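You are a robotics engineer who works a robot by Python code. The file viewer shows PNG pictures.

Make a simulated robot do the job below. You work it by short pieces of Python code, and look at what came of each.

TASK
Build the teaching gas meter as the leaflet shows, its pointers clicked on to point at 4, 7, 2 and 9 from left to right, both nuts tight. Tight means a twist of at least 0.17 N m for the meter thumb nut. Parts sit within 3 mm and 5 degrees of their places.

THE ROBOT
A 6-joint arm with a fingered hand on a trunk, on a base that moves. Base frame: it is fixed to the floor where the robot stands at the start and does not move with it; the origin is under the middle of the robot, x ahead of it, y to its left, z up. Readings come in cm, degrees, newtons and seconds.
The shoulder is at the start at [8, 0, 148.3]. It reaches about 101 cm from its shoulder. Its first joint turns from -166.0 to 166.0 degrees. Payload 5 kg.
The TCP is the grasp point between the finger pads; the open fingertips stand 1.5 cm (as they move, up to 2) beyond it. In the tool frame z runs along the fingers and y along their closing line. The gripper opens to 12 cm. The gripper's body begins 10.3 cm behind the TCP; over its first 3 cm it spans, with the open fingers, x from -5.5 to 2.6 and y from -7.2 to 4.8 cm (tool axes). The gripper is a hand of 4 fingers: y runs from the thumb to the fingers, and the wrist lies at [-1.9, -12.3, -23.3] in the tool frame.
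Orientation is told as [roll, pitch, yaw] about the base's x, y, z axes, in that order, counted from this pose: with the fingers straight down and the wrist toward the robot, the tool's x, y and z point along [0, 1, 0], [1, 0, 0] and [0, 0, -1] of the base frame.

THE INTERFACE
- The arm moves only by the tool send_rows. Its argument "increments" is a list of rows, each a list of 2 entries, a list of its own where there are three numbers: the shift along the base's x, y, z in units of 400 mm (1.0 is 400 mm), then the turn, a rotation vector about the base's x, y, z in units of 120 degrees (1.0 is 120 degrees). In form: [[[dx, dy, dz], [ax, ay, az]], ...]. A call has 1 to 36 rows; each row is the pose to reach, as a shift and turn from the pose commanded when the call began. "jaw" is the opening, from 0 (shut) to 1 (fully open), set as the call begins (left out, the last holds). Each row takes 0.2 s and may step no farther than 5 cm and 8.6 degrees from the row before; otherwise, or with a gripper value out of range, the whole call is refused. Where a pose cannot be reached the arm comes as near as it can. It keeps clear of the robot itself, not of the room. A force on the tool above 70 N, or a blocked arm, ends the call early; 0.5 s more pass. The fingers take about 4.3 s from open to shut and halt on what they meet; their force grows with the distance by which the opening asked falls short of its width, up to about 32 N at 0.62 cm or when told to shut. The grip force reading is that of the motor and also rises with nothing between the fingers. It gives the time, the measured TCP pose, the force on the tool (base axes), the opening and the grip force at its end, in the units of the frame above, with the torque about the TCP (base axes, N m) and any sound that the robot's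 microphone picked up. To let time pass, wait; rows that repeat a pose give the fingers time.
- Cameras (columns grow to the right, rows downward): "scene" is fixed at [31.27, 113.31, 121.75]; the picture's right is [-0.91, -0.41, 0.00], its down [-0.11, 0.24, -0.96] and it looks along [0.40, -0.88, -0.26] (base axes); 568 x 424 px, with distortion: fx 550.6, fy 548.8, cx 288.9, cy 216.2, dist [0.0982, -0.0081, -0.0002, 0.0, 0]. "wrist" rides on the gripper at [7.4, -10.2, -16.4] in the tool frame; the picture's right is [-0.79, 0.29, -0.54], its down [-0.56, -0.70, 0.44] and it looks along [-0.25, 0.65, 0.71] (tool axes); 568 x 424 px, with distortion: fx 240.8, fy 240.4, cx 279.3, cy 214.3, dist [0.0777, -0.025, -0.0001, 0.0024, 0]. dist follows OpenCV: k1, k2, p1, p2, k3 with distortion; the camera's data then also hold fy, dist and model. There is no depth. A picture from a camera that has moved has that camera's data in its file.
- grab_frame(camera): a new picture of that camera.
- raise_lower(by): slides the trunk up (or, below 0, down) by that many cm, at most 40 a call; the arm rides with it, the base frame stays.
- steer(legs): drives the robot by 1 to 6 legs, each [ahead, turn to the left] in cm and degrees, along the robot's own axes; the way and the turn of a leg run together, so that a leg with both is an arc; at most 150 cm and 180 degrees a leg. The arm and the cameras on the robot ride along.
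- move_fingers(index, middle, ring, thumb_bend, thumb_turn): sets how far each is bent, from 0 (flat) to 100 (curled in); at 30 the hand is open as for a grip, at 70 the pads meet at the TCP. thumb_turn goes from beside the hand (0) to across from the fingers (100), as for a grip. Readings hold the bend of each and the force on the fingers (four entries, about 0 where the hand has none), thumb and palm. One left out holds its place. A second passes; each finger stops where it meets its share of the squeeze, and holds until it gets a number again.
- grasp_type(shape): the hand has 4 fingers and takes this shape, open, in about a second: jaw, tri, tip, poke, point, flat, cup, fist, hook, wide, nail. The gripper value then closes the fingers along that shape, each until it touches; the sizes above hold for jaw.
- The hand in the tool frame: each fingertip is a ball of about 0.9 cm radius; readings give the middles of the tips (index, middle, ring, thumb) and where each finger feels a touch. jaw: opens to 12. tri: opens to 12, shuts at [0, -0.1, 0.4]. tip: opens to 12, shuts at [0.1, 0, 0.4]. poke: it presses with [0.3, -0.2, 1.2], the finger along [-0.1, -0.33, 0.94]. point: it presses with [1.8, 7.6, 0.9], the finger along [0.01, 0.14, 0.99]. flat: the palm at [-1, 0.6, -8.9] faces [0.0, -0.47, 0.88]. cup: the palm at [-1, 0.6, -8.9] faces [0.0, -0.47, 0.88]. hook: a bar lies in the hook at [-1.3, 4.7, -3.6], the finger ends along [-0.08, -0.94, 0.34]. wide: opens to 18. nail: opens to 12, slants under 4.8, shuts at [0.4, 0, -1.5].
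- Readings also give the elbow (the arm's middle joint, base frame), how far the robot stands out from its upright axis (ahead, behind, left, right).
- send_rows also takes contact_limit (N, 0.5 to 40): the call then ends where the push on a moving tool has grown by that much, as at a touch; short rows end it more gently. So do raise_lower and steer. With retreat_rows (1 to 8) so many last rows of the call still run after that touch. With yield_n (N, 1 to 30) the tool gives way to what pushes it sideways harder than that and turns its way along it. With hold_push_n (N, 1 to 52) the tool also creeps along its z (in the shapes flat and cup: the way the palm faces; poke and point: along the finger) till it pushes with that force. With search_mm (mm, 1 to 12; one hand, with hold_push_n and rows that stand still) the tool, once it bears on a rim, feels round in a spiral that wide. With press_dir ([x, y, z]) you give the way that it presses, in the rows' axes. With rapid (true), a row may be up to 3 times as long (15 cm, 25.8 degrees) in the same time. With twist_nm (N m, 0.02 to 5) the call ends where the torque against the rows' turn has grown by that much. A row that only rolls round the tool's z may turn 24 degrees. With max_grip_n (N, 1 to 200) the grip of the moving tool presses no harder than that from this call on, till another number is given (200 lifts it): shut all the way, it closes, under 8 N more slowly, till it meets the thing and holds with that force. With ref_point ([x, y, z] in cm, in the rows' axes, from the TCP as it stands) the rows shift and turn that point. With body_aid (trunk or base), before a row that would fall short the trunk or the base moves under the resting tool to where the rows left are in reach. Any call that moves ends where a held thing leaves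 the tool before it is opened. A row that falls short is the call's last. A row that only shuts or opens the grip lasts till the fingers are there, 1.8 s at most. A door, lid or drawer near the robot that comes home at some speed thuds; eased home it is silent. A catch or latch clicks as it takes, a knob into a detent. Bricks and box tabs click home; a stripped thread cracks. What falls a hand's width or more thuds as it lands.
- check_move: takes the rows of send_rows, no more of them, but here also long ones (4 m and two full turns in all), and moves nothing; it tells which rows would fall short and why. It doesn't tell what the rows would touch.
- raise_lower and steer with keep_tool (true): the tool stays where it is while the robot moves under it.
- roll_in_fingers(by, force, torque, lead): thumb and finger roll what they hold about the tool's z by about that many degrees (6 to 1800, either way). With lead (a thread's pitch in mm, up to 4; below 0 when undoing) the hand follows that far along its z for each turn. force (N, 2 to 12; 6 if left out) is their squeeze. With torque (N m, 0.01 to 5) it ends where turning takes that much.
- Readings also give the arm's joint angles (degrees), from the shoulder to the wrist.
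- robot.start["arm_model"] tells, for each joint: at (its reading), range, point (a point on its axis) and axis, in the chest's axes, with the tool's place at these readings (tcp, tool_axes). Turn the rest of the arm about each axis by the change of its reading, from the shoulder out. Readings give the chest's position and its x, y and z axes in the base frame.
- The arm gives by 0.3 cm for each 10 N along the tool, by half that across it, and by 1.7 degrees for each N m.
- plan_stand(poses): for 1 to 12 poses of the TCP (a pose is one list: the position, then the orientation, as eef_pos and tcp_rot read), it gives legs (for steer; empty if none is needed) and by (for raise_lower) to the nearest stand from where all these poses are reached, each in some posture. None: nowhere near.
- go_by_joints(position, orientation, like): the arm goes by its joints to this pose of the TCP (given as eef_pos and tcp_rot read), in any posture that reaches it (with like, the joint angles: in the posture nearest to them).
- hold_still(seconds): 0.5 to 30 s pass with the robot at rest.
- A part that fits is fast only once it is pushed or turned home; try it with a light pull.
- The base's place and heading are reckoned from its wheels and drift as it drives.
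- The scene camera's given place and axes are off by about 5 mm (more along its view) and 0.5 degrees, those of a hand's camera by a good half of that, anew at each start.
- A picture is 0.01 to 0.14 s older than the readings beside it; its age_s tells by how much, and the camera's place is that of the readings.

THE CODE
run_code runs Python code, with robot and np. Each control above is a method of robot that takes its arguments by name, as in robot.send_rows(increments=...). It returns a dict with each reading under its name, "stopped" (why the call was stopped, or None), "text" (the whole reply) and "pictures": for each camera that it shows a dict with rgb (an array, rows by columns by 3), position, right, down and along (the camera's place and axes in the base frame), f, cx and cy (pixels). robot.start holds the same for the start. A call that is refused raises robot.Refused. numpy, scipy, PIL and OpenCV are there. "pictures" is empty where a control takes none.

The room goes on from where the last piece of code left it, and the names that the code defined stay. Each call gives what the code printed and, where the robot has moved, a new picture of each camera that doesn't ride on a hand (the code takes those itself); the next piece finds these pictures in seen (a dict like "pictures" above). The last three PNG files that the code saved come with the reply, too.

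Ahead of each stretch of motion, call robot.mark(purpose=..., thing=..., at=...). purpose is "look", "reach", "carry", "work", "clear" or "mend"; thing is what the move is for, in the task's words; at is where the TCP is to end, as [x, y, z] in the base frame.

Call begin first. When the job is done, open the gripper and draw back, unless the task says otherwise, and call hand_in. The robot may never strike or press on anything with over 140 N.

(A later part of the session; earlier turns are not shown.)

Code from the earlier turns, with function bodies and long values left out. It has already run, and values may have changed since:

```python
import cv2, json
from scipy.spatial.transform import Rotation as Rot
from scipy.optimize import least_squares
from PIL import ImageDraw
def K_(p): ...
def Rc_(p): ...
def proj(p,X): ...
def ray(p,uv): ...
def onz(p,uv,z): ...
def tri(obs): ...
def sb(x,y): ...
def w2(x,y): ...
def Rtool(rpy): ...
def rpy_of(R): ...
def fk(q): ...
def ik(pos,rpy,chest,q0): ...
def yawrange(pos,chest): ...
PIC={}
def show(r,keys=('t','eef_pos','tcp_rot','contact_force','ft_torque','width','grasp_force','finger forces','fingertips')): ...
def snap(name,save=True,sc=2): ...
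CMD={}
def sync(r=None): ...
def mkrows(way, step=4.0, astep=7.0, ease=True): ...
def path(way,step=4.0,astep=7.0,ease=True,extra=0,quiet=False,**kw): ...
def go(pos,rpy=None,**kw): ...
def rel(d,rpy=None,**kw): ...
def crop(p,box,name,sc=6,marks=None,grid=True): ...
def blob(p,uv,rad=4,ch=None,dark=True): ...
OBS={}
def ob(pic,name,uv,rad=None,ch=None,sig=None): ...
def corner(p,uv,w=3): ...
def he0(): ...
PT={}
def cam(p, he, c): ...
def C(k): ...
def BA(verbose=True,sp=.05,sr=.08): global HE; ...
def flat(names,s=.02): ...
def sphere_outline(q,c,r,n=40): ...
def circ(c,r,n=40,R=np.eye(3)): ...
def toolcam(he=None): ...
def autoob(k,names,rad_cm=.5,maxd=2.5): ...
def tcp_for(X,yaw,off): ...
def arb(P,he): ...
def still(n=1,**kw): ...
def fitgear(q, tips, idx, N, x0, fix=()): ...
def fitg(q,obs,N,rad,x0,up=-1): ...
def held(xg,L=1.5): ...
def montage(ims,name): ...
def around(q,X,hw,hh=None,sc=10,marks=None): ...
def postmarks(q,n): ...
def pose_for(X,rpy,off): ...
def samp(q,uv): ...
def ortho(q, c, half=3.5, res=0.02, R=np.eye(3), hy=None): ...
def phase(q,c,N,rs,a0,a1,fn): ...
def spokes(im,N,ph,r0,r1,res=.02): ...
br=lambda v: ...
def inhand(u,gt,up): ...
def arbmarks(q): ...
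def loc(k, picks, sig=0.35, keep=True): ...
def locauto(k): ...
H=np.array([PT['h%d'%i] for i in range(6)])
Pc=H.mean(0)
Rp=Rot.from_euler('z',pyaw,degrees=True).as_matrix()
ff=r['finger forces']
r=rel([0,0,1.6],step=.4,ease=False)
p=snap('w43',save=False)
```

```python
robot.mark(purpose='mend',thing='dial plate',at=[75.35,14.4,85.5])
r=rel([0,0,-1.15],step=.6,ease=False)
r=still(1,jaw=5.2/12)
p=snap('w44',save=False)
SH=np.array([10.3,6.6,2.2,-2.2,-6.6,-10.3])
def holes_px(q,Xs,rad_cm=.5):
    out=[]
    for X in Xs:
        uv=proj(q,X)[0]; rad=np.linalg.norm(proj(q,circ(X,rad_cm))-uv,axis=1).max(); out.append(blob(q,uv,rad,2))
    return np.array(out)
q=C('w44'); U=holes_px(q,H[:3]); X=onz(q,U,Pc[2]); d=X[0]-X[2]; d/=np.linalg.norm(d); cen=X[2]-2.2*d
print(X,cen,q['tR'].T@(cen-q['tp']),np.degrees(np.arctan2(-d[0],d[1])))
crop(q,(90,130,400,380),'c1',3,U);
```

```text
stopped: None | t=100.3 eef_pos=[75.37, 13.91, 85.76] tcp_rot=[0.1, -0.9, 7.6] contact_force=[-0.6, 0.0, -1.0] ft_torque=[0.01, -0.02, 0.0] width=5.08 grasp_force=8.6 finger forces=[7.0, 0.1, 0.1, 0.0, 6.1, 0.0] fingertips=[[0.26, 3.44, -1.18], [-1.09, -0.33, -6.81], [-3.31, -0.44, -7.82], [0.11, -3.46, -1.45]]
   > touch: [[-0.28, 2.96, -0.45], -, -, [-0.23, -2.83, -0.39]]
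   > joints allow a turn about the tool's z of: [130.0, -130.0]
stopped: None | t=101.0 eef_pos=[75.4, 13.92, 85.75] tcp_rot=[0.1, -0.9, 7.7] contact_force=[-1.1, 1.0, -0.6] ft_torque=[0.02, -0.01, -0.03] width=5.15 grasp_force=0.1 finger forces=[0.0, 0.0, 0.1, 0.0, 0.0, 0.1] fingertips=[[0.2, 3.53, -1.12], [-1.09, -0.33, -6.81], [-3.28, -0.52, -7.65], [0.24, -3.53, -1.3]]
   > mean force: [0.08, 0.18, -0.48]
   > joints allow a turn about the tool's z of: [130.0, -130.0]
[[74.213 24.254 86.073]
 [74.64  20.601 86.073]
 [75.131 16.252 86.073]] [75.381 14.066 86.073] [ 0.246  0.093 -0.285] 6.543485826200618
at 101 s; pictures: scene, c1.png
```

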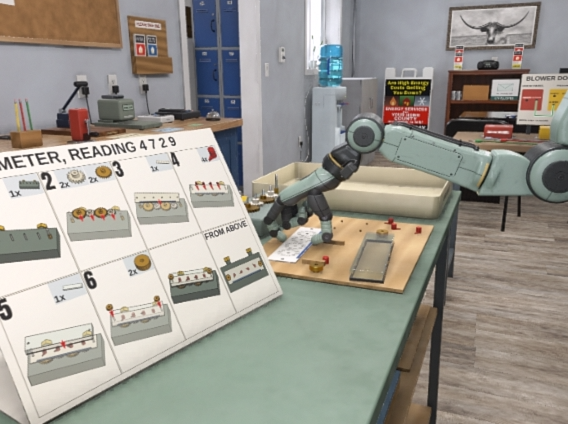

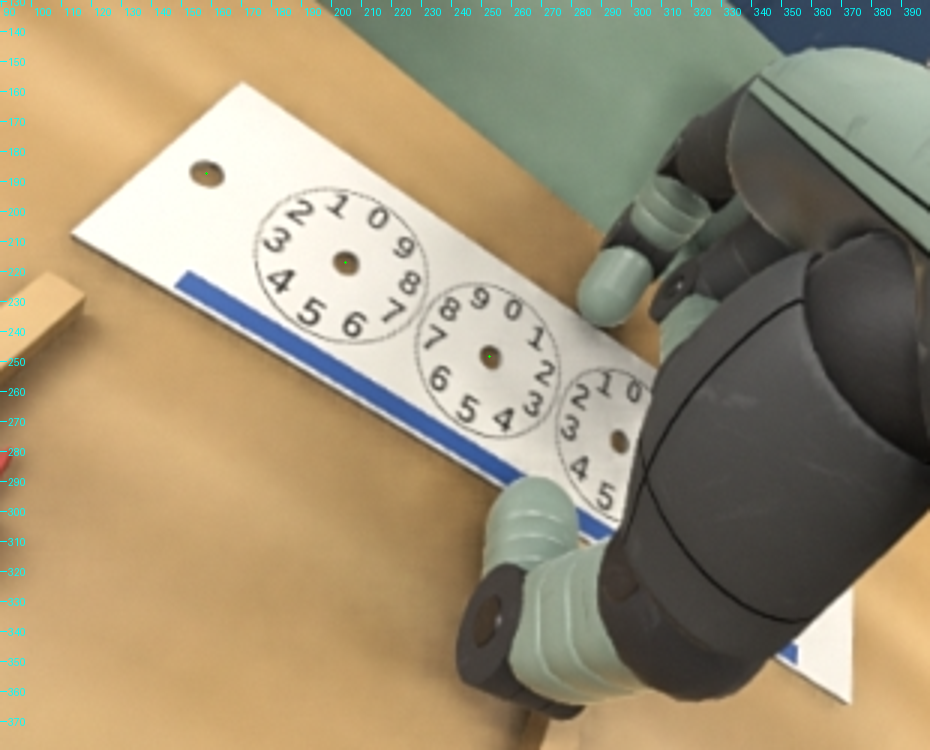

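```python
c=CMD['p'].copy()
r=path([(c+.6*d+[0,0,.08],None),(c+.6*d+[0,0,-.2],None)],step=.3,ease=False,extra=2,hold_push_n=4)
p=snap('w45',save=False); q=C('w45'); U=holes_px(q,X); X2=onz(q,U,Pc[2]); d2=X2[0]-X2[2]; d2/=np.linalg.norm(d2); cen=X2[2]-2.2*d2
ct=q['tR'].T@(cen-q['tp']); print(ct)
```

```text
stopped: None | t=102.2 eef_pos=[75.29, 14.43, 85.63] tcp_rot=[0.1, -1.1, 7.5] contact_force=[0.0, -1.9, 2.8] ft_torque=[0.02, -0.06, -0.02] width=5.18 grasp_force=0.0 finger forces=[2.4, 0.0, 0.0, 0.1, 1.0, 0.0] fingertips=[[0.24, 3.49, -1.22], [-1.03, -0.35, -5.57], [-3.37, -0.75, -6.57], [0.04, -3.65, -1.34]]
   > mean force: [0.22, -2.24, 5.07]
   > touch: [[0.61, 3.15, -0.07], -, -, [-0.29, -3.03, -0.15]]
   > joints allow a turn about the tool's z of: [130.0, -130.0]
[-0.261  0.012 -0.428]
at 102 s; pictures: scene
```

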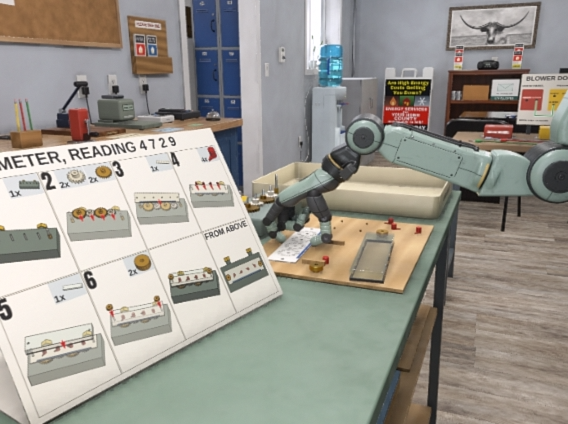

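```python
r=still(4,jaw=0,max_grip_n=12,hold_push_n=4)
p=snap('w46',save=False)
robot.mark(purpose='carry',thing='dial plate',at=[91.8,.1,91.1])
r=rel([0,0,1.8],step=.4,ease=False)
p=snap('w47',save=False)
montage([crop(p,(90,130,400,380),None,3,U),crop(robot.grab_frame(camera='scene')['pictures']['scene'],(255,195,340,270),None,6)],'c1');
```

```text
stopped: None | t=103.8 eef_pos=[75.28, 14.44, 85.59] tcp_rot=[0.1, -1.1, 7.5] contact_force=[1.5, 0.0, 3.9] ft_torque=[-0.03, 0.02, -0.02] width=5.06 grasp_force=12.1 finger forces=[12.2, 0.0, 0.1, 0.0, 11.0, 0.1] fingertips=[[0.17, 3.36, -1.37], [-1.11, -0.42, -6.88], [-3.31, -0.73, -7.42], [0.22, -3.46, -1.35]]
   > mean force: [0.44, -0.34, 4.47]
   > touch: [[-0.25, 3.02, -0.5], -, -, [-0.19, -2.8, -0.37]]
   > joints allow a turn about the tool's z of: [130.0, -130.0]
stopped: None | t=105.2 eef_pos=[75.28, 14.44, 87.26] tcp_rot=[0.1, -1.0, 7.5] contact_force=[0.3, -0.1, -2.0] ft_torque=[-0.01, -0.02, -0.02] width=5.06 grasp_force=12.2 finger forces=[10.0, 0.0, 0.1, 0.0, 9.8, 0.0] fingertips=[[0.17, 3.36, -1.37], [-1.13, -0.29, -6.9], [-3.35, -0.63, -7.83], [0.22, -3.46, -1.35]]
   > touch: [[-0.41, 2.9, -0.48], -, -, [-0.2, -2.9, -0.46]]
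   > joints allow a turn about the tool's z of: [140.0, -130.0]
at 105 s; pictures: scene, c1.png
```

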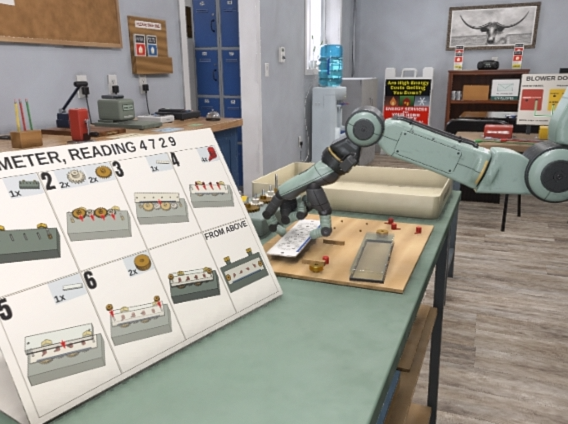

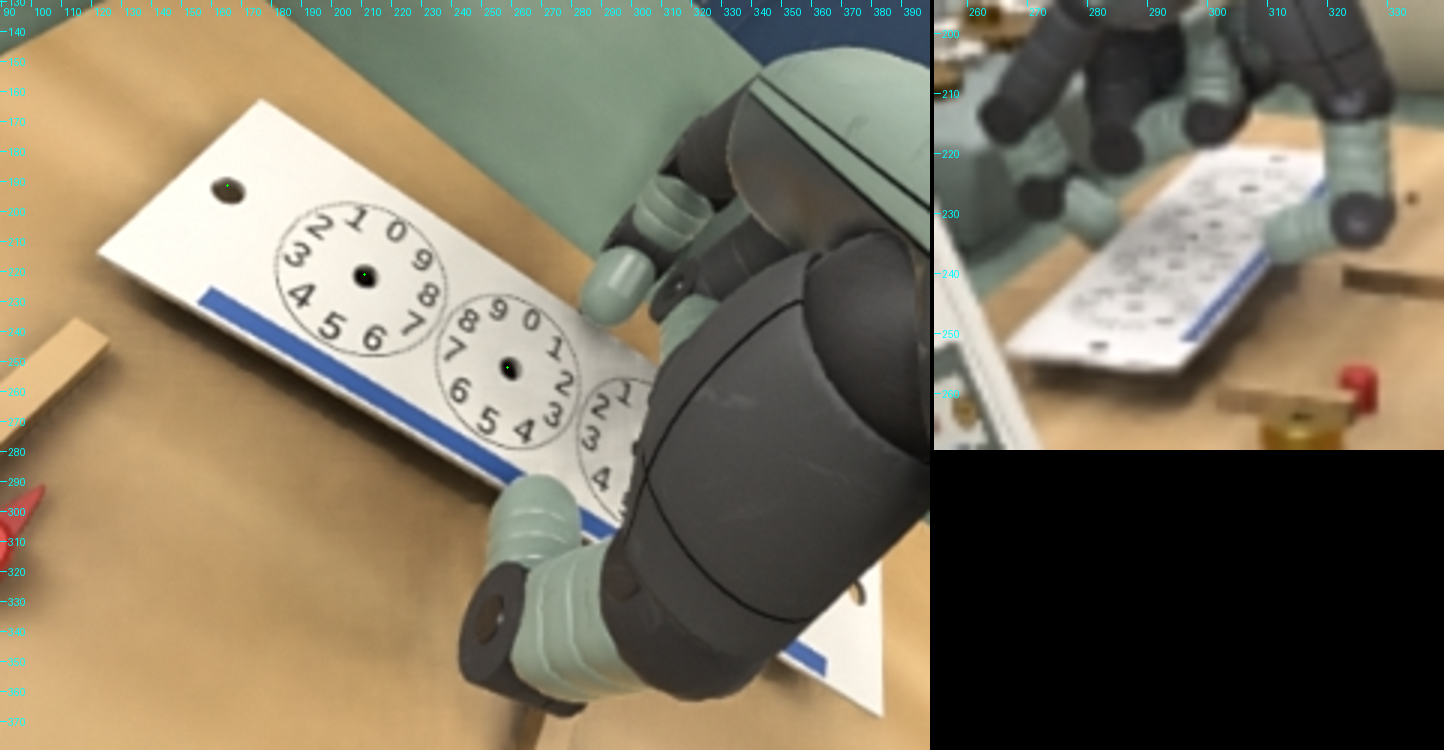

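```python
def edge_meas(q,P,T,fn,half=3.0,sign=0):
    # P: 3D points, T: tangents. returns measured pixel on the edge and the pixel normal
    u=proj(q,P); t=proj(q,P+.02*T)-u; t/=np.linalg.norm(t,axis=1)[:,None]; n=np.c_[t[:,1],-t[:,0]]
    s=np.arange(-half,half+.01,.1); V=fn(samp(q,u[:,None]+n[:,None]*s[None,:,None]))
    G=np.gradient(V,axis=1); G=np.linalg.norm(G,axis=2) if G.ndim==3 else (np.abs(G) if sign==0 else sign*G)
    i=G.argmax(1); off=[]
    for g_,k in zip(G,i):
        w=np.clip(g_-.6*g_[k],0,None)*(np.abs(s-s[k])<1.3); off.append((w*s).sum()/max(w.sum(),1e-9))
    return u+n*np.array(off)[:,None],n,G.max(1)*10
def plate_model(hw,hl):
    P=[];T=[]
    for y in np.arange(2.2,10.9,.4): P.append([hw,y,0]);T.append([0,1,0])
    for y in list(np.arange(2.2,10.9,.4))+list(np.arange(-10.8,-8.3,.4)): P.append([-hw,y,0]);T.append([0,-1,0])
    for x in np.arange(-2.4,2.5,.3): P.append([x,hl,0]);T.append([-1,0,0])
    for x in np.arange(-2.3,1.0,.3): P.append([x,-hl,0]);T.append([1,0,0])
    return np.array(P,float),np.array(T,float)
def fit_plate(q,t0,R0_,dims=(2.87,11.3,-.08),free=False,nh=3):
    x=np.r_[np.zeros(6),dims]
    def pose(x): return t0+x[:3],R0_@Rot.from_rotvec(np.radians(x[3:6])).as_matrix()
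    def HM(x): return np.c_[0*SH,SH,x[8]+0*SH][:nh]
    for it in range(4):
        t,R=pose(x); P,T=plate_model(*x[6:8]); m,n,g=edge_meas(q,t+P@R.T,T@R.T,lambda v:v[...,0]*0+v[...,2],half=4 if it<2 else 1.5)
        Uh=holes_px(q,t+HM(x)@R.T)
        def f(x):
            t,R=pose(x); P,_=plate_model(*x[6:8])
            return np.r_[((proj(q,t+P@R.T)-m)*n).sum(1)/.3,((proj(q,t+HM(x)@R.T)-Uh)/.12).ravel(),(x[6:]-dims)/(1 if free else 1e-3),(np.r_[x[2],x[3:5]]*1e3 if free else [])]
        s=least_squares(f,x,loss='cauchy'); x=s.x
    return pose(x)+(x[6:],np.median(np.abs(s.fun[:len(P)]))*.3)
def Rz(a): return Rot.from_euler('z',a,degrees=True).as_matrix()
for k in('w44','w45','w46'):
    t,R,dm,er=fit_plate(C(k),cen+[0,0,.08],Rz(6.6),free=True); print(k,t,Rot.from_matrix(R).as_euler('xyz',degrees=True),dm,er)
DM=tuple(dm); q=C('w46'); tt,Rt_=q['tR'].T@(t-q['tp']),q['tR'].T@R
def intool(k):
    tc=toolcam(); tc['rgb']=PIC[k]['rgb']; return tc
print(tt)
tt,Rt_,_,er=fit_plate(intool('w47'),tt,Rt_,DM); q=C('w47'); print(tt,Rot.from_matrix(q['tR']@Rt_).as_euler('xyz',degrees=True),er)
A=np.array([PT['a%dt'%i] for i in range(6)]); Mc=A.mean(0); dm_=A[0]-A[5]; myaw=np.degrees(np.arctan2(-dm_[0],dm_[1])); print(A,Mc,myaw)
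```

```text
w44 [75.338 14.064 86.153] [-0.     0.     6.582] [ 2.879 11.216 -0.03 ] 0.030918734832342094
w45 [75.269 14.179 86.153] [ 0.    -0.     6.597] [ 2.874 11.196 -0.024] 0.032105557169688326
w46 [75.285 14.155 86.153] [ 0.    -0.     6.382] [ 2.882 11.231 -0.037] 0.03409174112390068
[-0.324  0.006 -0.587]
[-0.313 -0.007 -0.561] [-1.736 -0.29   6.321] 0.04863623007782455
[[ 91.233  10.028  94.857]
 [ 91.415   6.322  92.567]
 [ 91.634   1.907  92.558]
 [ 91.858  -2.475  92.56 ]
 [ 92.084  -6.885  92.55 ]
 [ 92.258 -10.587  94.851]] [91.747 -0.282 93.324] 2.846824471979973
at 105 s; pictures: none, as the robot has not moved
```

```python
def tool_for(t_w,R_w,tt,Rt_):
    R=R_w@Rt_.T; return t_w-R@tt,rpy_of(R)
tg,rp=tool_for(np.array([Mc[0],Mc[1],96.0]),Rz(myaw),tt,Rt_); print(tg,rp)
c=CMD['p'].copy()
r=path([(c+[1,-.8,4],None),(c+[5,-5,8.6],rp),(tg+[-2.5,1.5,1.5],rp),(tg+[0,0,.8],rp),(tg,rp)],step=1.6,astep=3)
p=snap('w48')
tt,Rt_,_,er=fit_plate(intool('w48'),tt,Rt_,DM); q=C('w48'); print(tt,Rot.from_matrix(q['tR']@Rt_).as_euler('xyz',degrees=True),er,q['tp']+q['tR']@tt)
```

```text
[91.736  0.048 95.45 ] [ 1.788 -0.623  4.015]
stopped: None | t=109.5 eef_pos=[91.8, 0.02, 95.33] tcp_rot=[1.8, -0.2, 4.1] contact_force=[0.4, 0.7, -1.1] ft_torque=[0.02, -0.02, 0.0] width=5.06 grasp_force=11.6 finger forces=[10.1, 0.0, 0.0, 0.0, 9.9, 0.0] fingertips=[[0.17, 3.36, -1.37], [-1.13, -0.29, -6.9], [-3.35, -0.63, -7.83], [0.29, -3.45, -1.37]]
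   > touch: [[-0.38, 2.96, -0.45], -, -, [-0.19, -2.77, -0.43]]
   > joints allow a turn about the tool's z of: [80.0, -60.0]
[-0.273 -0.02  -0.571] [-0.363  0.362  2.032] 0.05120670950528035 [91.737 -0.24  95.889]
at 109 s; pictures: scene, w48.png
```

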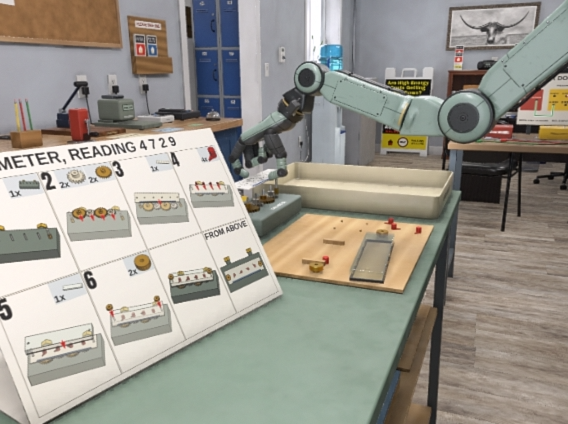

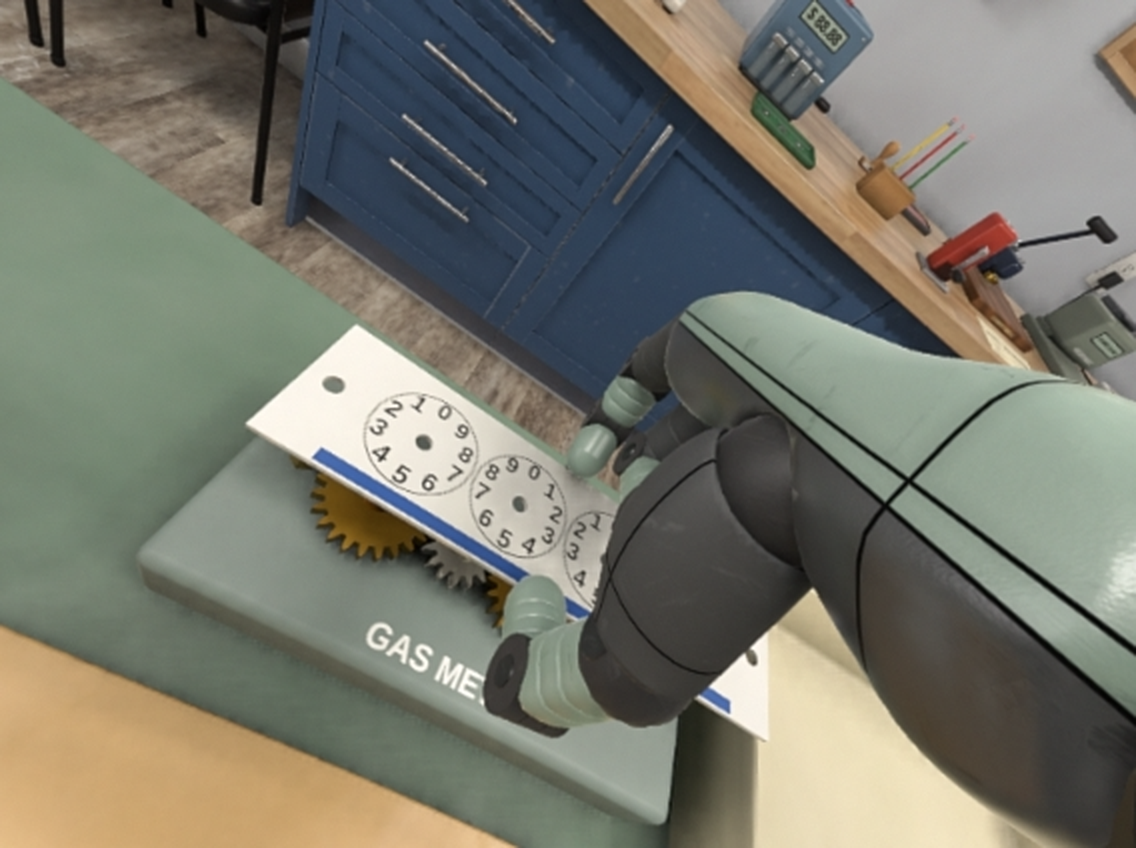

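```python
from scipy.ndimage import gaussian_filter
def orthoF(q,c,hx,hy,res=.04):
    a=np.arange(hx,-hx-1e-6,-res); b=np.arange(hy,-hy-1e-6,-res); X,Y=np.meshgrid(a,b,indexing='ij')
    uv=proj(q,np.array(c)+np.c_[X.ravel(),Y.ravel(),0*X.ravel()]).reshape(X.shape+(2,)).astype(np.float32)
    return cv2.remap(q['rgb'].astype(np.float32).mean(2),uv[...,0],uv[...,1],cv2.INTER_CUBIC)
def match(qr,q,c,h=.8,srch=.4,res=.04,cr=None):
    T=gaussian_filter(orthoF(qr,c if cr is None else cr,h,h,res),1); I=gaussian_filter(orthoF(q,c,h+srch,h+srch,res),1)
    M=cv2.matchTemplate(I,T,cv2.TM_CCOEFF_NORMED); i,j=np.unravel_index(M.argmax(),M.shape)
    if min(i,j)==0 or i==M.shape[0]-1 or j==M.shape[1]-1: return None,0
    di=(M[i-1,j]-M[i+1,j])/(2*(M[i-1,j]-2*M[i,j]+M[i+1,j])); dj=(M[i,j-1]-M[i,j+1])/(2*(M[i,j-1]-2*M[i,j]+M[i,j+1]))
    X=np.array(c)+[-(i+di-(M.shape[0]-1)/2)*res,-(j+dj-(M.shape[1]-1)/2)*res,0]
    return proj(q,X)[0],M[i,j]
zb=PT['a1b'][2]; qr=C('w19'); REFQ=qr
TX={'T%d'%i:X for i,X in enumerate(onz(qr,[(193,294),(209,322),(221,351),(236,385)],zb))}; print(TX)
def textobs(k,thr=.93):
    q=C(k); out=[]
    for n,X in TX.items():
        u,sc=match(REFQ,q,X)
        if sc>thr: OBS[(k,n)]=(u,.15); out.append((n,np.round(u-proj(q,X)[0],1).tolist(),round(float(sc),2)))
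    print(k,out)
for k in('w11','w18','w19','w28','w34','w48','w6'): textobs(k)
BA(False)
A=np.array([PT['a%dt'%i] for i in range(6)]); Mc=A.mean(0); dm_=A[0]-A[5]; myaw=np.degrees(np.arctan2(-dm_[0],dm_[1])); print(A,Mc,myaw,[PT[n] for n in TX])
q=C('w48'); print(Rot.from_matrix(q['tR']@Rt_).as_euler('xyz',degrees=True),q['tp']+q['tR']@tt)
```

```text
{'T0': array([86.678,  2.859, 89.559]), 'T1': array([86.983,  0.524, 89.559]), 'T2': array([87.003, -1.605, 89.559]), 'T3': array([87.091, -3.966, 89.559])}
w11 [('T0', [-1.2, -0.9], 0.98)]
w18 [('T0', [0.1, -0.0], 1.0), ('T1', [0.0, -0.0], 1.0), ('T2', [-0.0, -0.1], 1.0), ('T3', [-0.0, -0.1], 1.0)]
w19 [('T0', [0.0, -0.0], 1.0), ('T1', [-0.0, -0.0], 1.0), ('T2', [-0.0, -0.0], 1.0), ('T3', [-0.0, -0.0], 1.0)]
w28 [('T0', [0.3, -0.5], 0.99), ('T1', [0.2, -0.6], 0.99), ('T2', [0.2, -0.6], 0.99), ('T3', [0.1, -0.7], 0.99)]
w34 [('T0', [0.1, -0.2], 0.98), ('T1', [0.0, -0.2], 0.99), ('T2', [-0.0, -0.3], 0.98), ('T3', [-0.1, -0.4], 0.99)]
w48 [('T0', [-0.1, -1.4], 0.99), ('T1', [-0.1, -1.4], 0.99)]
w6 []
cost 132.2 dof 335 HE [ 0.051  0.375  0.324  0.172 -0.333  0.541] +- [0.038 0.034 0.075 0.058 0.056 0.069]
w37 [ 0.024 -0.012  0.022  0.003 -0.002 -0.007] {}
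w38 [-0.028 -0.001 -0.037 -0.008 -0.     0.007] {}
w48 [-0.05  -0.018 -0.003 -0.005  0.011  0.001] {}
[[ 91.24   10.015  94.846]
 [ 91.429   6.323  92.545]
 [ 91.653   1.9    92.532]
 [ 91.877  -2.49   92.536]
 [ 92.111  -6.889  92.526]
 [ 92.269 -10.611  94.837]] [91.763 -0.292 93.304] 2.8569157545032358 [array([86.728,  2.886, 89.468]), array([87.03 ,  0.541, 89.478]), array([87.036, -1.595, 89.509]), array([87.114, -3.956, 89.536])]
[-0.368  0.373  2.033] [91.686 -0.258 95.886]
at 109 s; pictures: none, as the robot has not moved
```

```python
def plate_now(k,nh=3):
    global tt,Rt_
    textobs(k); q=locauto(k)
    tt,Rt_,_,er=fit_plate(intool(k),tt,Rt_,DM,nh=nh)
    t=q['tp']+q['tR']@tt; R=q['tR']@Rt_
    print('plate off',t[:2]-Mc[:2],'z',round(t[2],2),Rot.from_matrix(R@Rz(-myaw)).as_euler('xyz',degrees=True),round(er,3)); return q,t,R
def servo(q,t,R,t_w,R_w):
    # commanded pose that brings the held thing from (t,R) to (t_w,R_w)
    dR=R_w@R.T; newtp=t_w-dR@(t-q['tp'])
    return CMD['p']+newtp-q['tp'],rpy_of(dR@CMD['R'])
t=q['tp']+q['tR']@tt; R=q['tR']@Rt_
tg,rp=servo(q,t,R,np.array([Mc[0],Mc[1],95.35]),Rz(myaw))
r=go(tg,rp,step=.3,ease=False)
p=snap('w49',save=False); q,t,R=plate_now('w49')
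montage([around(q,A[0],14,sc=12,marks=proj(q,circ(A[0],.3,14))),around(q,A[5],14,sc=12,marks=proj(q,circ(A[5],.3,14)))],'c1')
```

```text
stopped: None | t=110.2 eef_pos=[91.81, -0.11, 94.72] tcp_rot=[2.0, -1.0, 4.5] contact_force=[-0.4, -0.2, -1.1] ft_torque=[0.0, -0.03, 0.02] width=5.06 grasp_force=12.3 finger forces=[10.1, 0.0, 0.0, 0.1, 10.0, 0.1] fingertips=[[0.17, 3.36, -1.37], [-1.13, -0.29, -6.9], [-3.35, -0.63, -7.83], [0.29, -3.45, -1.37]]
   > touch: [[-0.37, 3.0, -0.56], -, -, [-0.22, -2.82, -0.38]]
   > joints allow a turn about the tool's z of: [90.0, -60.0]
w49 [('T0', [-0.2, 0.7], 0.98), ('T1', [-0.3, 0.7], 0.99)]
w49 [ 0.07   0.05   0.025  0.006 -0.006 -0.012] [-0.1 -0.1  0.1  0. ]
plate off [0.063 0.007] z 95.32 [-0.191 -0.442 -0.436] 0.062
at 110 s; pictures: scene, c1.png
```

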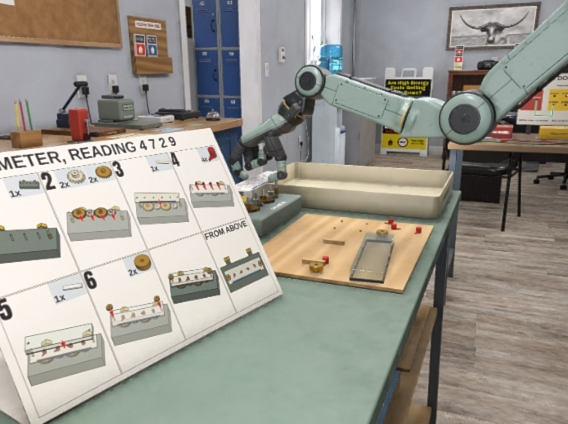

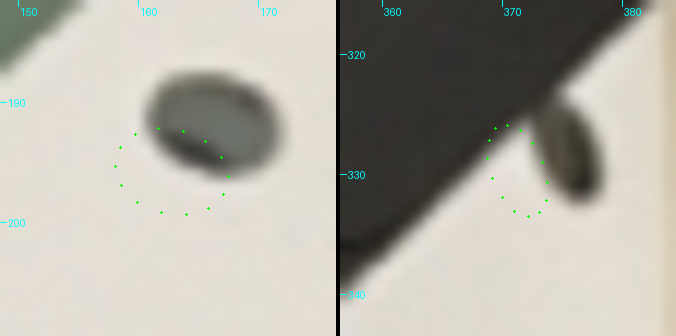

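```python
tg,rp=servo(q,t,R,np.array([Mc[0],Mc[1],95.17]),Rz(myaw)@Rot.from_euler('y',-.4,degrees=True).as_matrix())
r=go(tg,rp,step=.3,ease=False)
p=snap('w50',save=False); q,t,R=plate_now('w50')
montage([around(q,A[0],12,sc=10,marks=proj(q,circ(A[0],.3,14))),around(q,A[5],12,sc=10,marks=proj(q,circ(A[5],.3,14)))],'c1')
```

```text
stopped: None | t=110.7 eef_pos=[91.72, -0.09, 94.51] tcp_rot=[2.1, -1.0, 5.1] contact_force=[0.6, 0.2, -1.7] ft_torque=[0.0, -0.01, 0.02] width=5.06 grasp_force=12.0 finger forces=[10.3, 0.0, 0.0, 0.0, 10.1, 0.0] fingertips=[[0.17, 3.36, -1.37], [-1.13, -0.29, -6.9], [-3.35, -0.63, -7.83], [0.29, -3.45, -1.37]]
   > touch: [[-0.39, 2.92, -0.48], -, -, [-0.19, -2.8, -0.4]]
   > joints allow a turn about the tool's z of: [90.0, -60.0]
w50 [('T0', [-0.9, 0.2], 0.98), ('T1', [-1.0, 0.2], 0.98)]
w50 [ 0.06  -0.014  0.043 -0.003 -0.003 -0.001] [-0.1 -0.1  0.1  0. ]
plate off [-0.008 -0.058] z 95.13 [-0.015 -0.365 -0.008] 0.055
at 111 s; pictures: scene, c1.png
```

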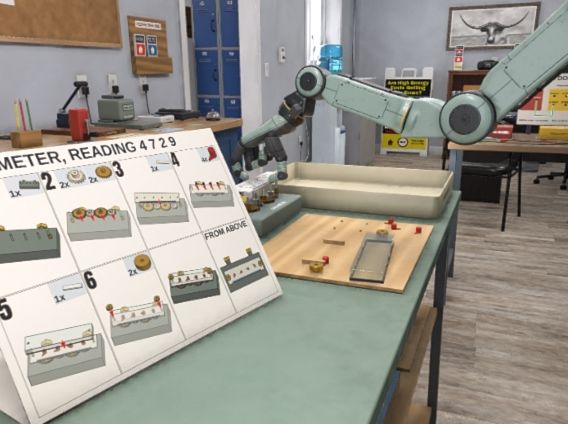

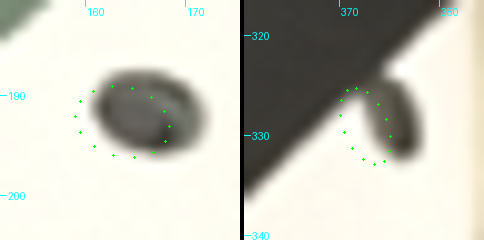

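```python
c=CMD['p'].copy()
r=path([(c+[0,.05,0],None),(c+[0,.05,-.8],None)],step=.15,ease=False,contact_limit=3)
p=snap('w51',save=False)
textobs('w51'); q=locauto('w51')
m=np.vstack([proj(q,circ(A[0],.3,14)),proj(q,circ(A[5],.3,14)),proj(toolcam(),tt+plate_model(*DM[:2])[0]@Rt_.T)])
montage([around(q,A[0],45,35,sc=6,marks=m),around(q,A[5],25,35,sc=6,marks=m)],'c1')
```

```text
stopped: None | t=112.3 eef_pos=[91.7, 0.12, 93.73] tcp_rot=[2.1, -0.9, 5.1] contact_force=[0.3, 0.0, -0.7] ft_torque=[0.01, -0.02, -0.02] width=5.06 grasp_force=12.2 finger forces=[10.3, 0.0, 0.0, 0.0, 9.8, 0.0] fingertips=[[0.17, 3.36, -1.37], [-1.13, -0.29, -6.9], [-3.35, -0.63, -7.83], [0.29, -3.45, -1.37]]
   > touch: [[-0.38, 2.94, -0.52], -, -, [-0.12, -2.83, -0.33]]
   > joints allow a turn about the tool's z of: [80.0, -50.0]
w51 [('T0', [-0.5, -0.7], 0.97), ('T1', [-0.6, -0.6], 0.98)]
w51 [ 0.001 -0.017  0.017 -0.004  0.002  0.006] [-0.1  0.   0.1 -0. ]
at 112 s; pictures: scene, c1.png
```

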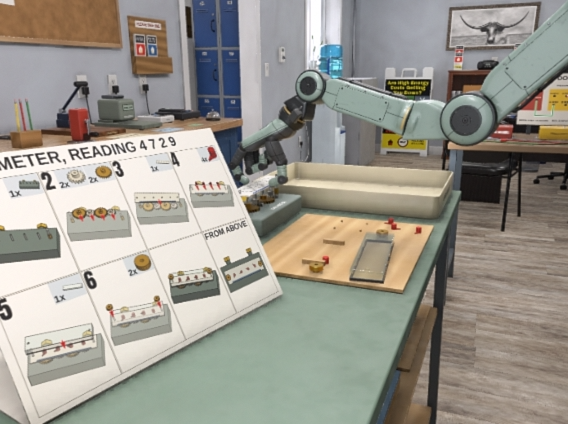

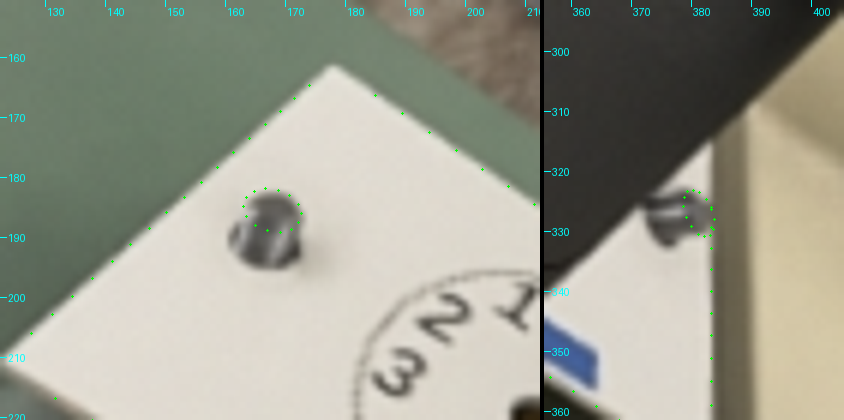

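```python
r=rel([0,-.02,-2.9],step=.2,ease=False,contact_limit=3.5)
p=snap('w52',save=False)
textobs('w52'); q=C('w52'); print(q['tp']+q['tR']@tt)
m=np.vstack([proj(q,circ(a,.25,10)) for a in A]+[proj(toolcam(),tt+plate_model(*DM[:2])[0]@Rt_.T)])
crop(q,(110,145,420,380),'c1',4,m);
```

```text
stopped: stopped in row 15: the force on the tool changed by as much as was asked; the commanded pose now lies on the row's line, as far along as the tool got | t=116.1 eef_pos=[91.62, 0.02, 91.12] tcp_rot=[2.1, -1.0, 4.9] contact_force=[0.1, 0.0, 0.6] ft_torque=[-0.02, -0.01, -0.04] width=5.09 grasp_force=11.3 finger forces=[10.3, 0.0, 0.1, 0.0, 10.4, 0.0] fingertips=[[0.26, 3.41, -1.16], [-1.13, -0.29, -6.9], [-3.35, -0.63, -7.83], [0.3, -3.53, -1.5]]
   > touch: [[-0.28, 2.96, -0.49], -, -, [-0.22, -2.72, -0.4]]
   > joints allow a turn about the tool's z of: [80.0, -50.0]
   > stopped in row 15: the force on the tool changed by as much as was asked; the commanded pose now lies on the row's line, as far along as the tool got
w52 [('T0', [-0.4, -0.1], 0.99), ('T1', [-0.5, -0.2], 0.98)]
[91.67  -0.297 91.693]
at 116 s; pictures: scene, c1.png
```

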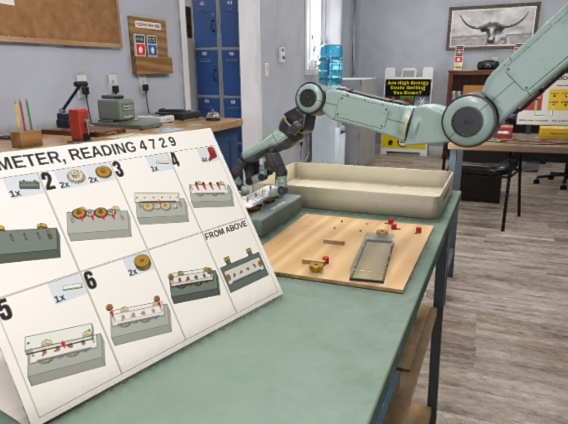

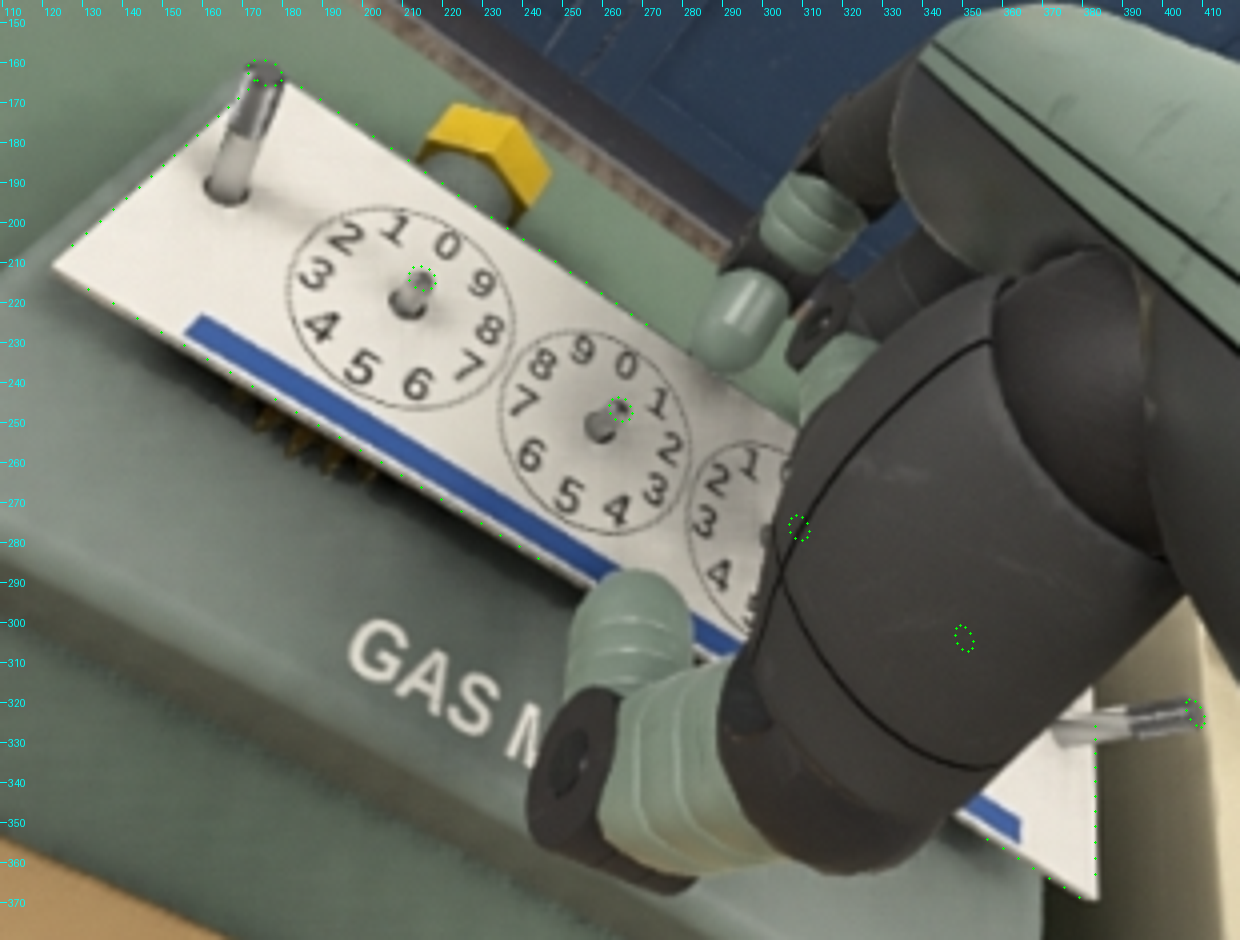

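```python
ZB=85.92
def redness(v): return (v[...,0]-v[...,1])/(v[...,0]+v[...,1]+8.)-.6*(v[...,1]-v[...,2])/(v[...,1]+v[...,2]+8.)
def ptr_mask(q,box,t,R,dims,ss=6):
    r_,h,L,w,th=dims; x0,y0,x1,y1=box; M=np.zeros(((y1-y0)*ss,(x1-x0)*ss),np.uint8)
    cyl=np.vstack([circ([0,0,0],r_,32),circ([0,0,h-.08],r_,32),circ([0,0,h],r_-.08,32)])
    nd=np.array([[x,y,z] for z in(0,th) for x,y in((r_*.5,w),(r_*.5,-w),(L,.02),(L,-.02))])
    for P in(cyl,nd):
        u=((proj(q,t+P@R.T)-[x0,y0]+.5)*ss-.5)
        cv2.fillConvexPoly(M,cv2.convexHull(np.round(u*16).astype(np.int32)),255,cv2.LINE_AA,4)
    return cv2.resize(gaussian_filter(M.astype(np.float32)/255,.6*ss),(x1-x0,y1-y0),interpolation=cv2.INTER_AREA)
def ptr_data(q,t):
    u=proj(q,np.vstack([circ(t,2.2),circ(t+[0,0,1.5],1.)])); box=(max(0,int(u[:,0].min())),max(0,int(u[:,1].min())),min(568,int(u[:,0].max())),min(424,int(u[:,1].max())))
    v=redness(q['rgb'][box[1]:box[3],box[0]:box[2]].astype(float)); lo=np.median(v); hi=np.percentile(v[v>lo+.2],35)
    return box,np.clip((v-lo)/(hi-lo),0,1)
def fit_ptr(ks,xy,a0,dims,free=False,z=None):
    z=ZB if z is None else z
    qs=[C(k) for k in ks]; D=[ptr_data(q,np.array([*xy,z])) for q in qs]
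    def f(x):
        dm=x[3:8] if free else dims
        return np.concatenate([(ptr_mask(q,b,np.array([x[0],x[1],x[8] if free else z]),Rz(x[2]*30),dm)-v).ravel() for q,(b,v) in zip(qs,D)])
    x=np.r_[xy,a0/30,list(dims)+[z] if free else []]
    for it in range(12):
        r0=f(x); J=np.array([(f(x+.02*e)-f(x-.02*e))/.04 for e in np.eye(len(x))]).T
        x=x-np.clip(np.linalg.solve(J.T@J+1*np.eye(len(x)),J.T@r0),-.25,.25)
    x[2]*=30; return x,(r0**2).sum()
PD=(.65,1.3,1.8,.35,.15)
init={'p1':('w31',(376,668),(409,640),['w31','w2']),'p2':('w31',(268,560),(205,605),['w31','w2']),'p3':('w2',(148,581),(125,561),['w2','w3']),'p4':('w37',(122,628),(179,586),['w37','w6','w15','w4b'])}
PTR={}
for n,(k,a,b,ks) in init.items():
    c_=onz(C(k),w2(*a),ZB+1.3)[0]; e_=onz(C(k),w2(*b),ZB+.1)[0]; a0=np.degrees(np.arctan2(*(e_-c_)[[1,0]]))
    x,cs=fit_ptr(ks,c_[:2],a0,PD,free=True); PTR[n]=x; print(n,c_,round(a0),x,round(cs,1))
q=C('w22'); im=ortho(q,Pc,3.2,.02,Rp,11.6); dr=ImageDraw.Draw(im)
for s_,a in zip(SH[1:5],(144,108,72,36)):
    cx,cy=(im.width-1)/2-s_/.02,(im.height-1)/2; dr.line([(cx,cy),(cx-115*np.sin(np.radians(a)),cy-115*np.cos(np.radians(a)))],fill=(255,0,0))
im.save('c1.png')
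```

```text
p1 [61.736 -8.388 87.22 ] 9 [61.847 -8.368 10.447  0.598  0.87   1.417  0.406 -0.033 86.123] 11.4
p2 [60.069 -4.444 87.22 ] -165 [  60.098   -4.385 -165.998    0.588    0.999    1.434    0.354   -0.509   86.115] 7.8
p3 [54.602 -4.065 87.22 ] 70 [54.561 -4.009 68.252  0.586  1.079  1.441  0.414 -0.306 86.106] 7.8
p4 [66.184 22.477 87.22 ] 0 [66.208 22.511 -0.163  0.611  1.187  1.475  0.421  0.151 85.91 ] 38.4
at 116 s; pictures: c1.png
```

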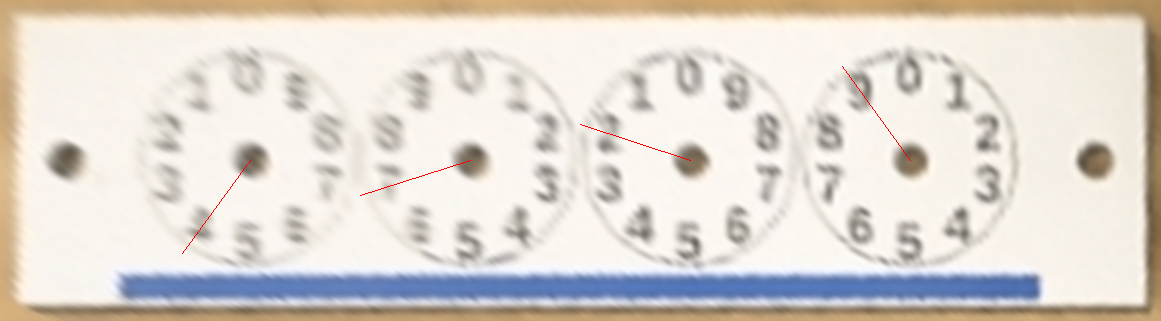

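```python
PD=(.6,1.2,1.47,.42,.15)
for n,(k,a,b,ks) in init.items():
    x,cs=fit_ptr(ks,PTR[n][:2],PTR[n][2],PD); PTR[n]=x; print(n,x,round(cs,1))
print(tri([(C('w37'),w2(51,606)),(C('w6'),w2(262,667)),(C('w5'),w2(291,432))]))
print(tri([(C('w37'),w2(80,622)),(C('w6'),w2(296,655)),(C('w5'),w2(312,444))]))
print(tri([(C('w37'),w2(222,492)),(C('w6'),w2(258,512)),(C('w5'),w2(371,363))]))
montage([ortho(C(k),[*PTR['p4'][:2],ZB+z],4,.02) for k,z in(('w37',.7),('w6',.7),('w6',0.1))],'c1')
```

```text
p1 [61.848 -8.366 10.201] 19.1
p2 [  60.093   -4.385 -164.273] 12.4
p3 [54.572 -4.005 68.999] 10.5
p4 [66.203 22.511 -0.176] 40.3
(array([65.87 , 24.165, 86.508]), [array([-0.5, -0.2]), array([ 0.4, -0.6]), array([-0.1,  0.2])])
(array([65.86 , 23.373, 86.574]), [array([-0.8,  0.8]), array([-0.1, -0.7]), array([-0.1, -0. ])])
(array([70.198, 23.639, 86.725]), [array([-0.4, -0. ]), array([-0.1, -0.3]), array([0.2, 0.2])])
at 116 s; pictures: c1.png
```

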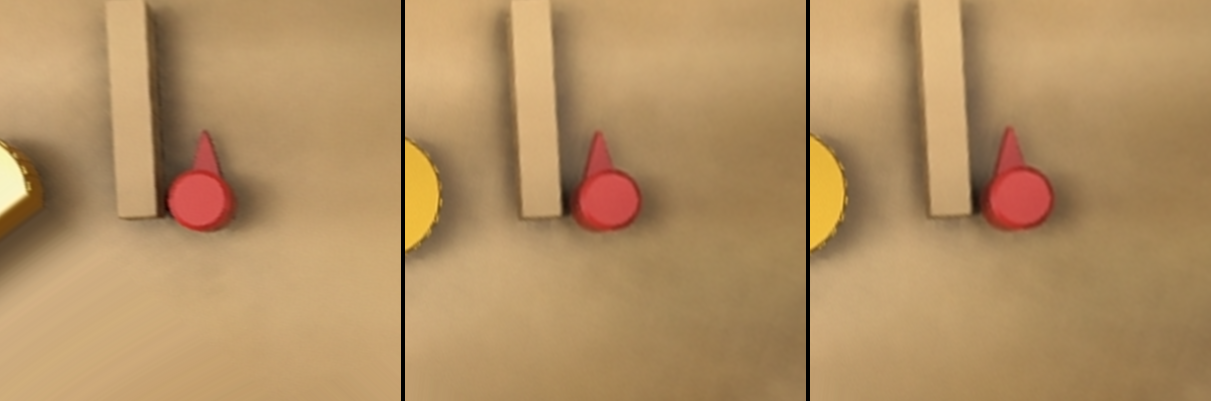

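```python
robot.mark(purpose='clear',thing='dial plate',at=list(CMD['p']+[-2,0,3]))
r=still(1,jaw=5.45/12)
c=CMD['p'].copy()
r=path([(c+[0,0,2.4],None),(c+[-7,-1,3.6],[0,-1,18])],step=2.4)
p=snap('w53'); textobs('w53')
OFFP=np.array([.42,-.15,-1.8])
g=np.array([*PTR['p2'][:2],ZB+1.2]); rp=[0,-3,68]
way=[(pose_for(g+[3,0,4.0],rp,OFFP),[0,-3,64]),(pose_for(g+[0,0,1.7],rp,OFFP),rp)]
print(robot.check_move(increments=mkrows(way,3.3)[0])['text'])
```

```text
stopped: None | t=116.8 eef_pos=[91.63, 0.01, 91.15] tcp_rot=[2.0, -1.0, 5.1] contact_force=[-0.5, 0.2, 2.1] ft_torque=[0.0, 0.0, -0.01] width=5.29 grasp_force=0.1 finger forces=[0.8, 0.1, 0.0, 0.1, 0.4, 0.0] fingertips=[[0.22, 3.53, -0.84], [-1.13, -0.29, -6.9], [-3.35, -0.63, -7.83], [0.21, -3.6, -1.27]]
   > mean force: [-0.14, -0.11, 0.79]
   > touch: [[0.17, 3.01, -0.36], -, -, [0.24, -2.7, -0.64]]
   > joints allow a turn about the tool's z of: [80.0, -50.0]
stopped: None | t=118.5 eef_pos=[84.69, -1.02, 94.59] tcp_rot=[0.3, -0.7, 18.4] contact_force=[0.3, 1.2, 0.5] ft_torque=[0.02, 0.02, 0.0] width=5.47 grasp_force=0.0 finger forces=[0.0, 0.0, 0.0, 0.0, 0.1, 0.0] fingertips=[[0.19, 3.54, -0.91], [-1.14, -0.37, -5.63], [-3.32, -0.7, -6.43], [0.11, -3.69, -1.15]]
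   > joints allow a turn about the tool's z of: [130.0, -80.0]
w53 [('T0', [-0.2, -0.0], 0.97), ('T1', [-0.2, -0.0], 0.95), ('T2', [-0.2, -0.1], 0.96), ('T3', [-0.2, -0.1], 0.95)]
every row is in reach
fingertips at the last pose, as now bent (base frame): [[61.9, -1.0, 88.1], [61.5, -5.3, 92.6], [63.4, -6.6, 93.5], [59.2, -7.8, 88.0]]
at 118 s; pictures: scene, w53.png
```

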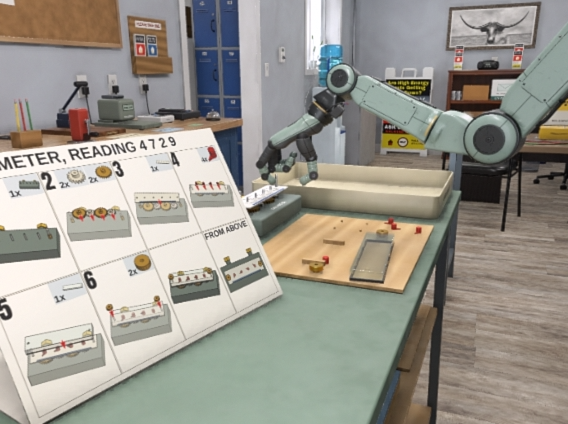

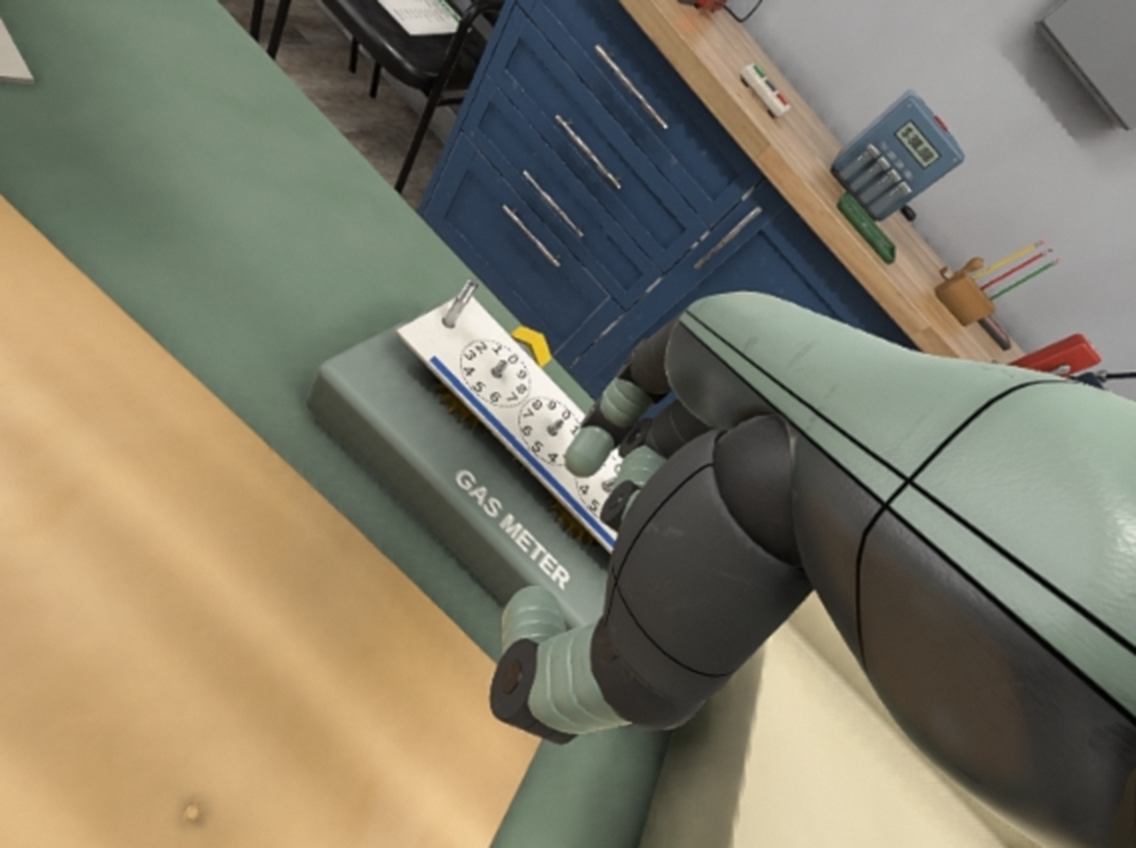

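```python
q=locauto('w53'); ZP=91.65
def plate_outline(z): 
    P=[[sx*2.88,y,0] for sx in(-1,1) for y in np.arange(-11.2,11.3,.56)]+[[x,sy*11.22,0] for sy in(-1,1) for x in np.arange(-2.4,2.5,.4)]
    return np.array([Mc[0],Mc[1],z])+np.array(P)@Rz(myaw).T
m=np.vstack([proj(q,circ(a,.25,10)) for a in A]+[proj(q,plate_outline(ZP))])
montage([crop(q,(185,135,320,285),None,6,m),crop(seen['scene'],(235,160,310,235),None,8)],'c1')
```

```text
w53 [-0.009  0.007  0.029 -0.006 -0.001  0.008] [-0.1 -0.  -0.  -0.   0.1  0.   0.1  0. ]
at 118 s; pictures: c1.png
```

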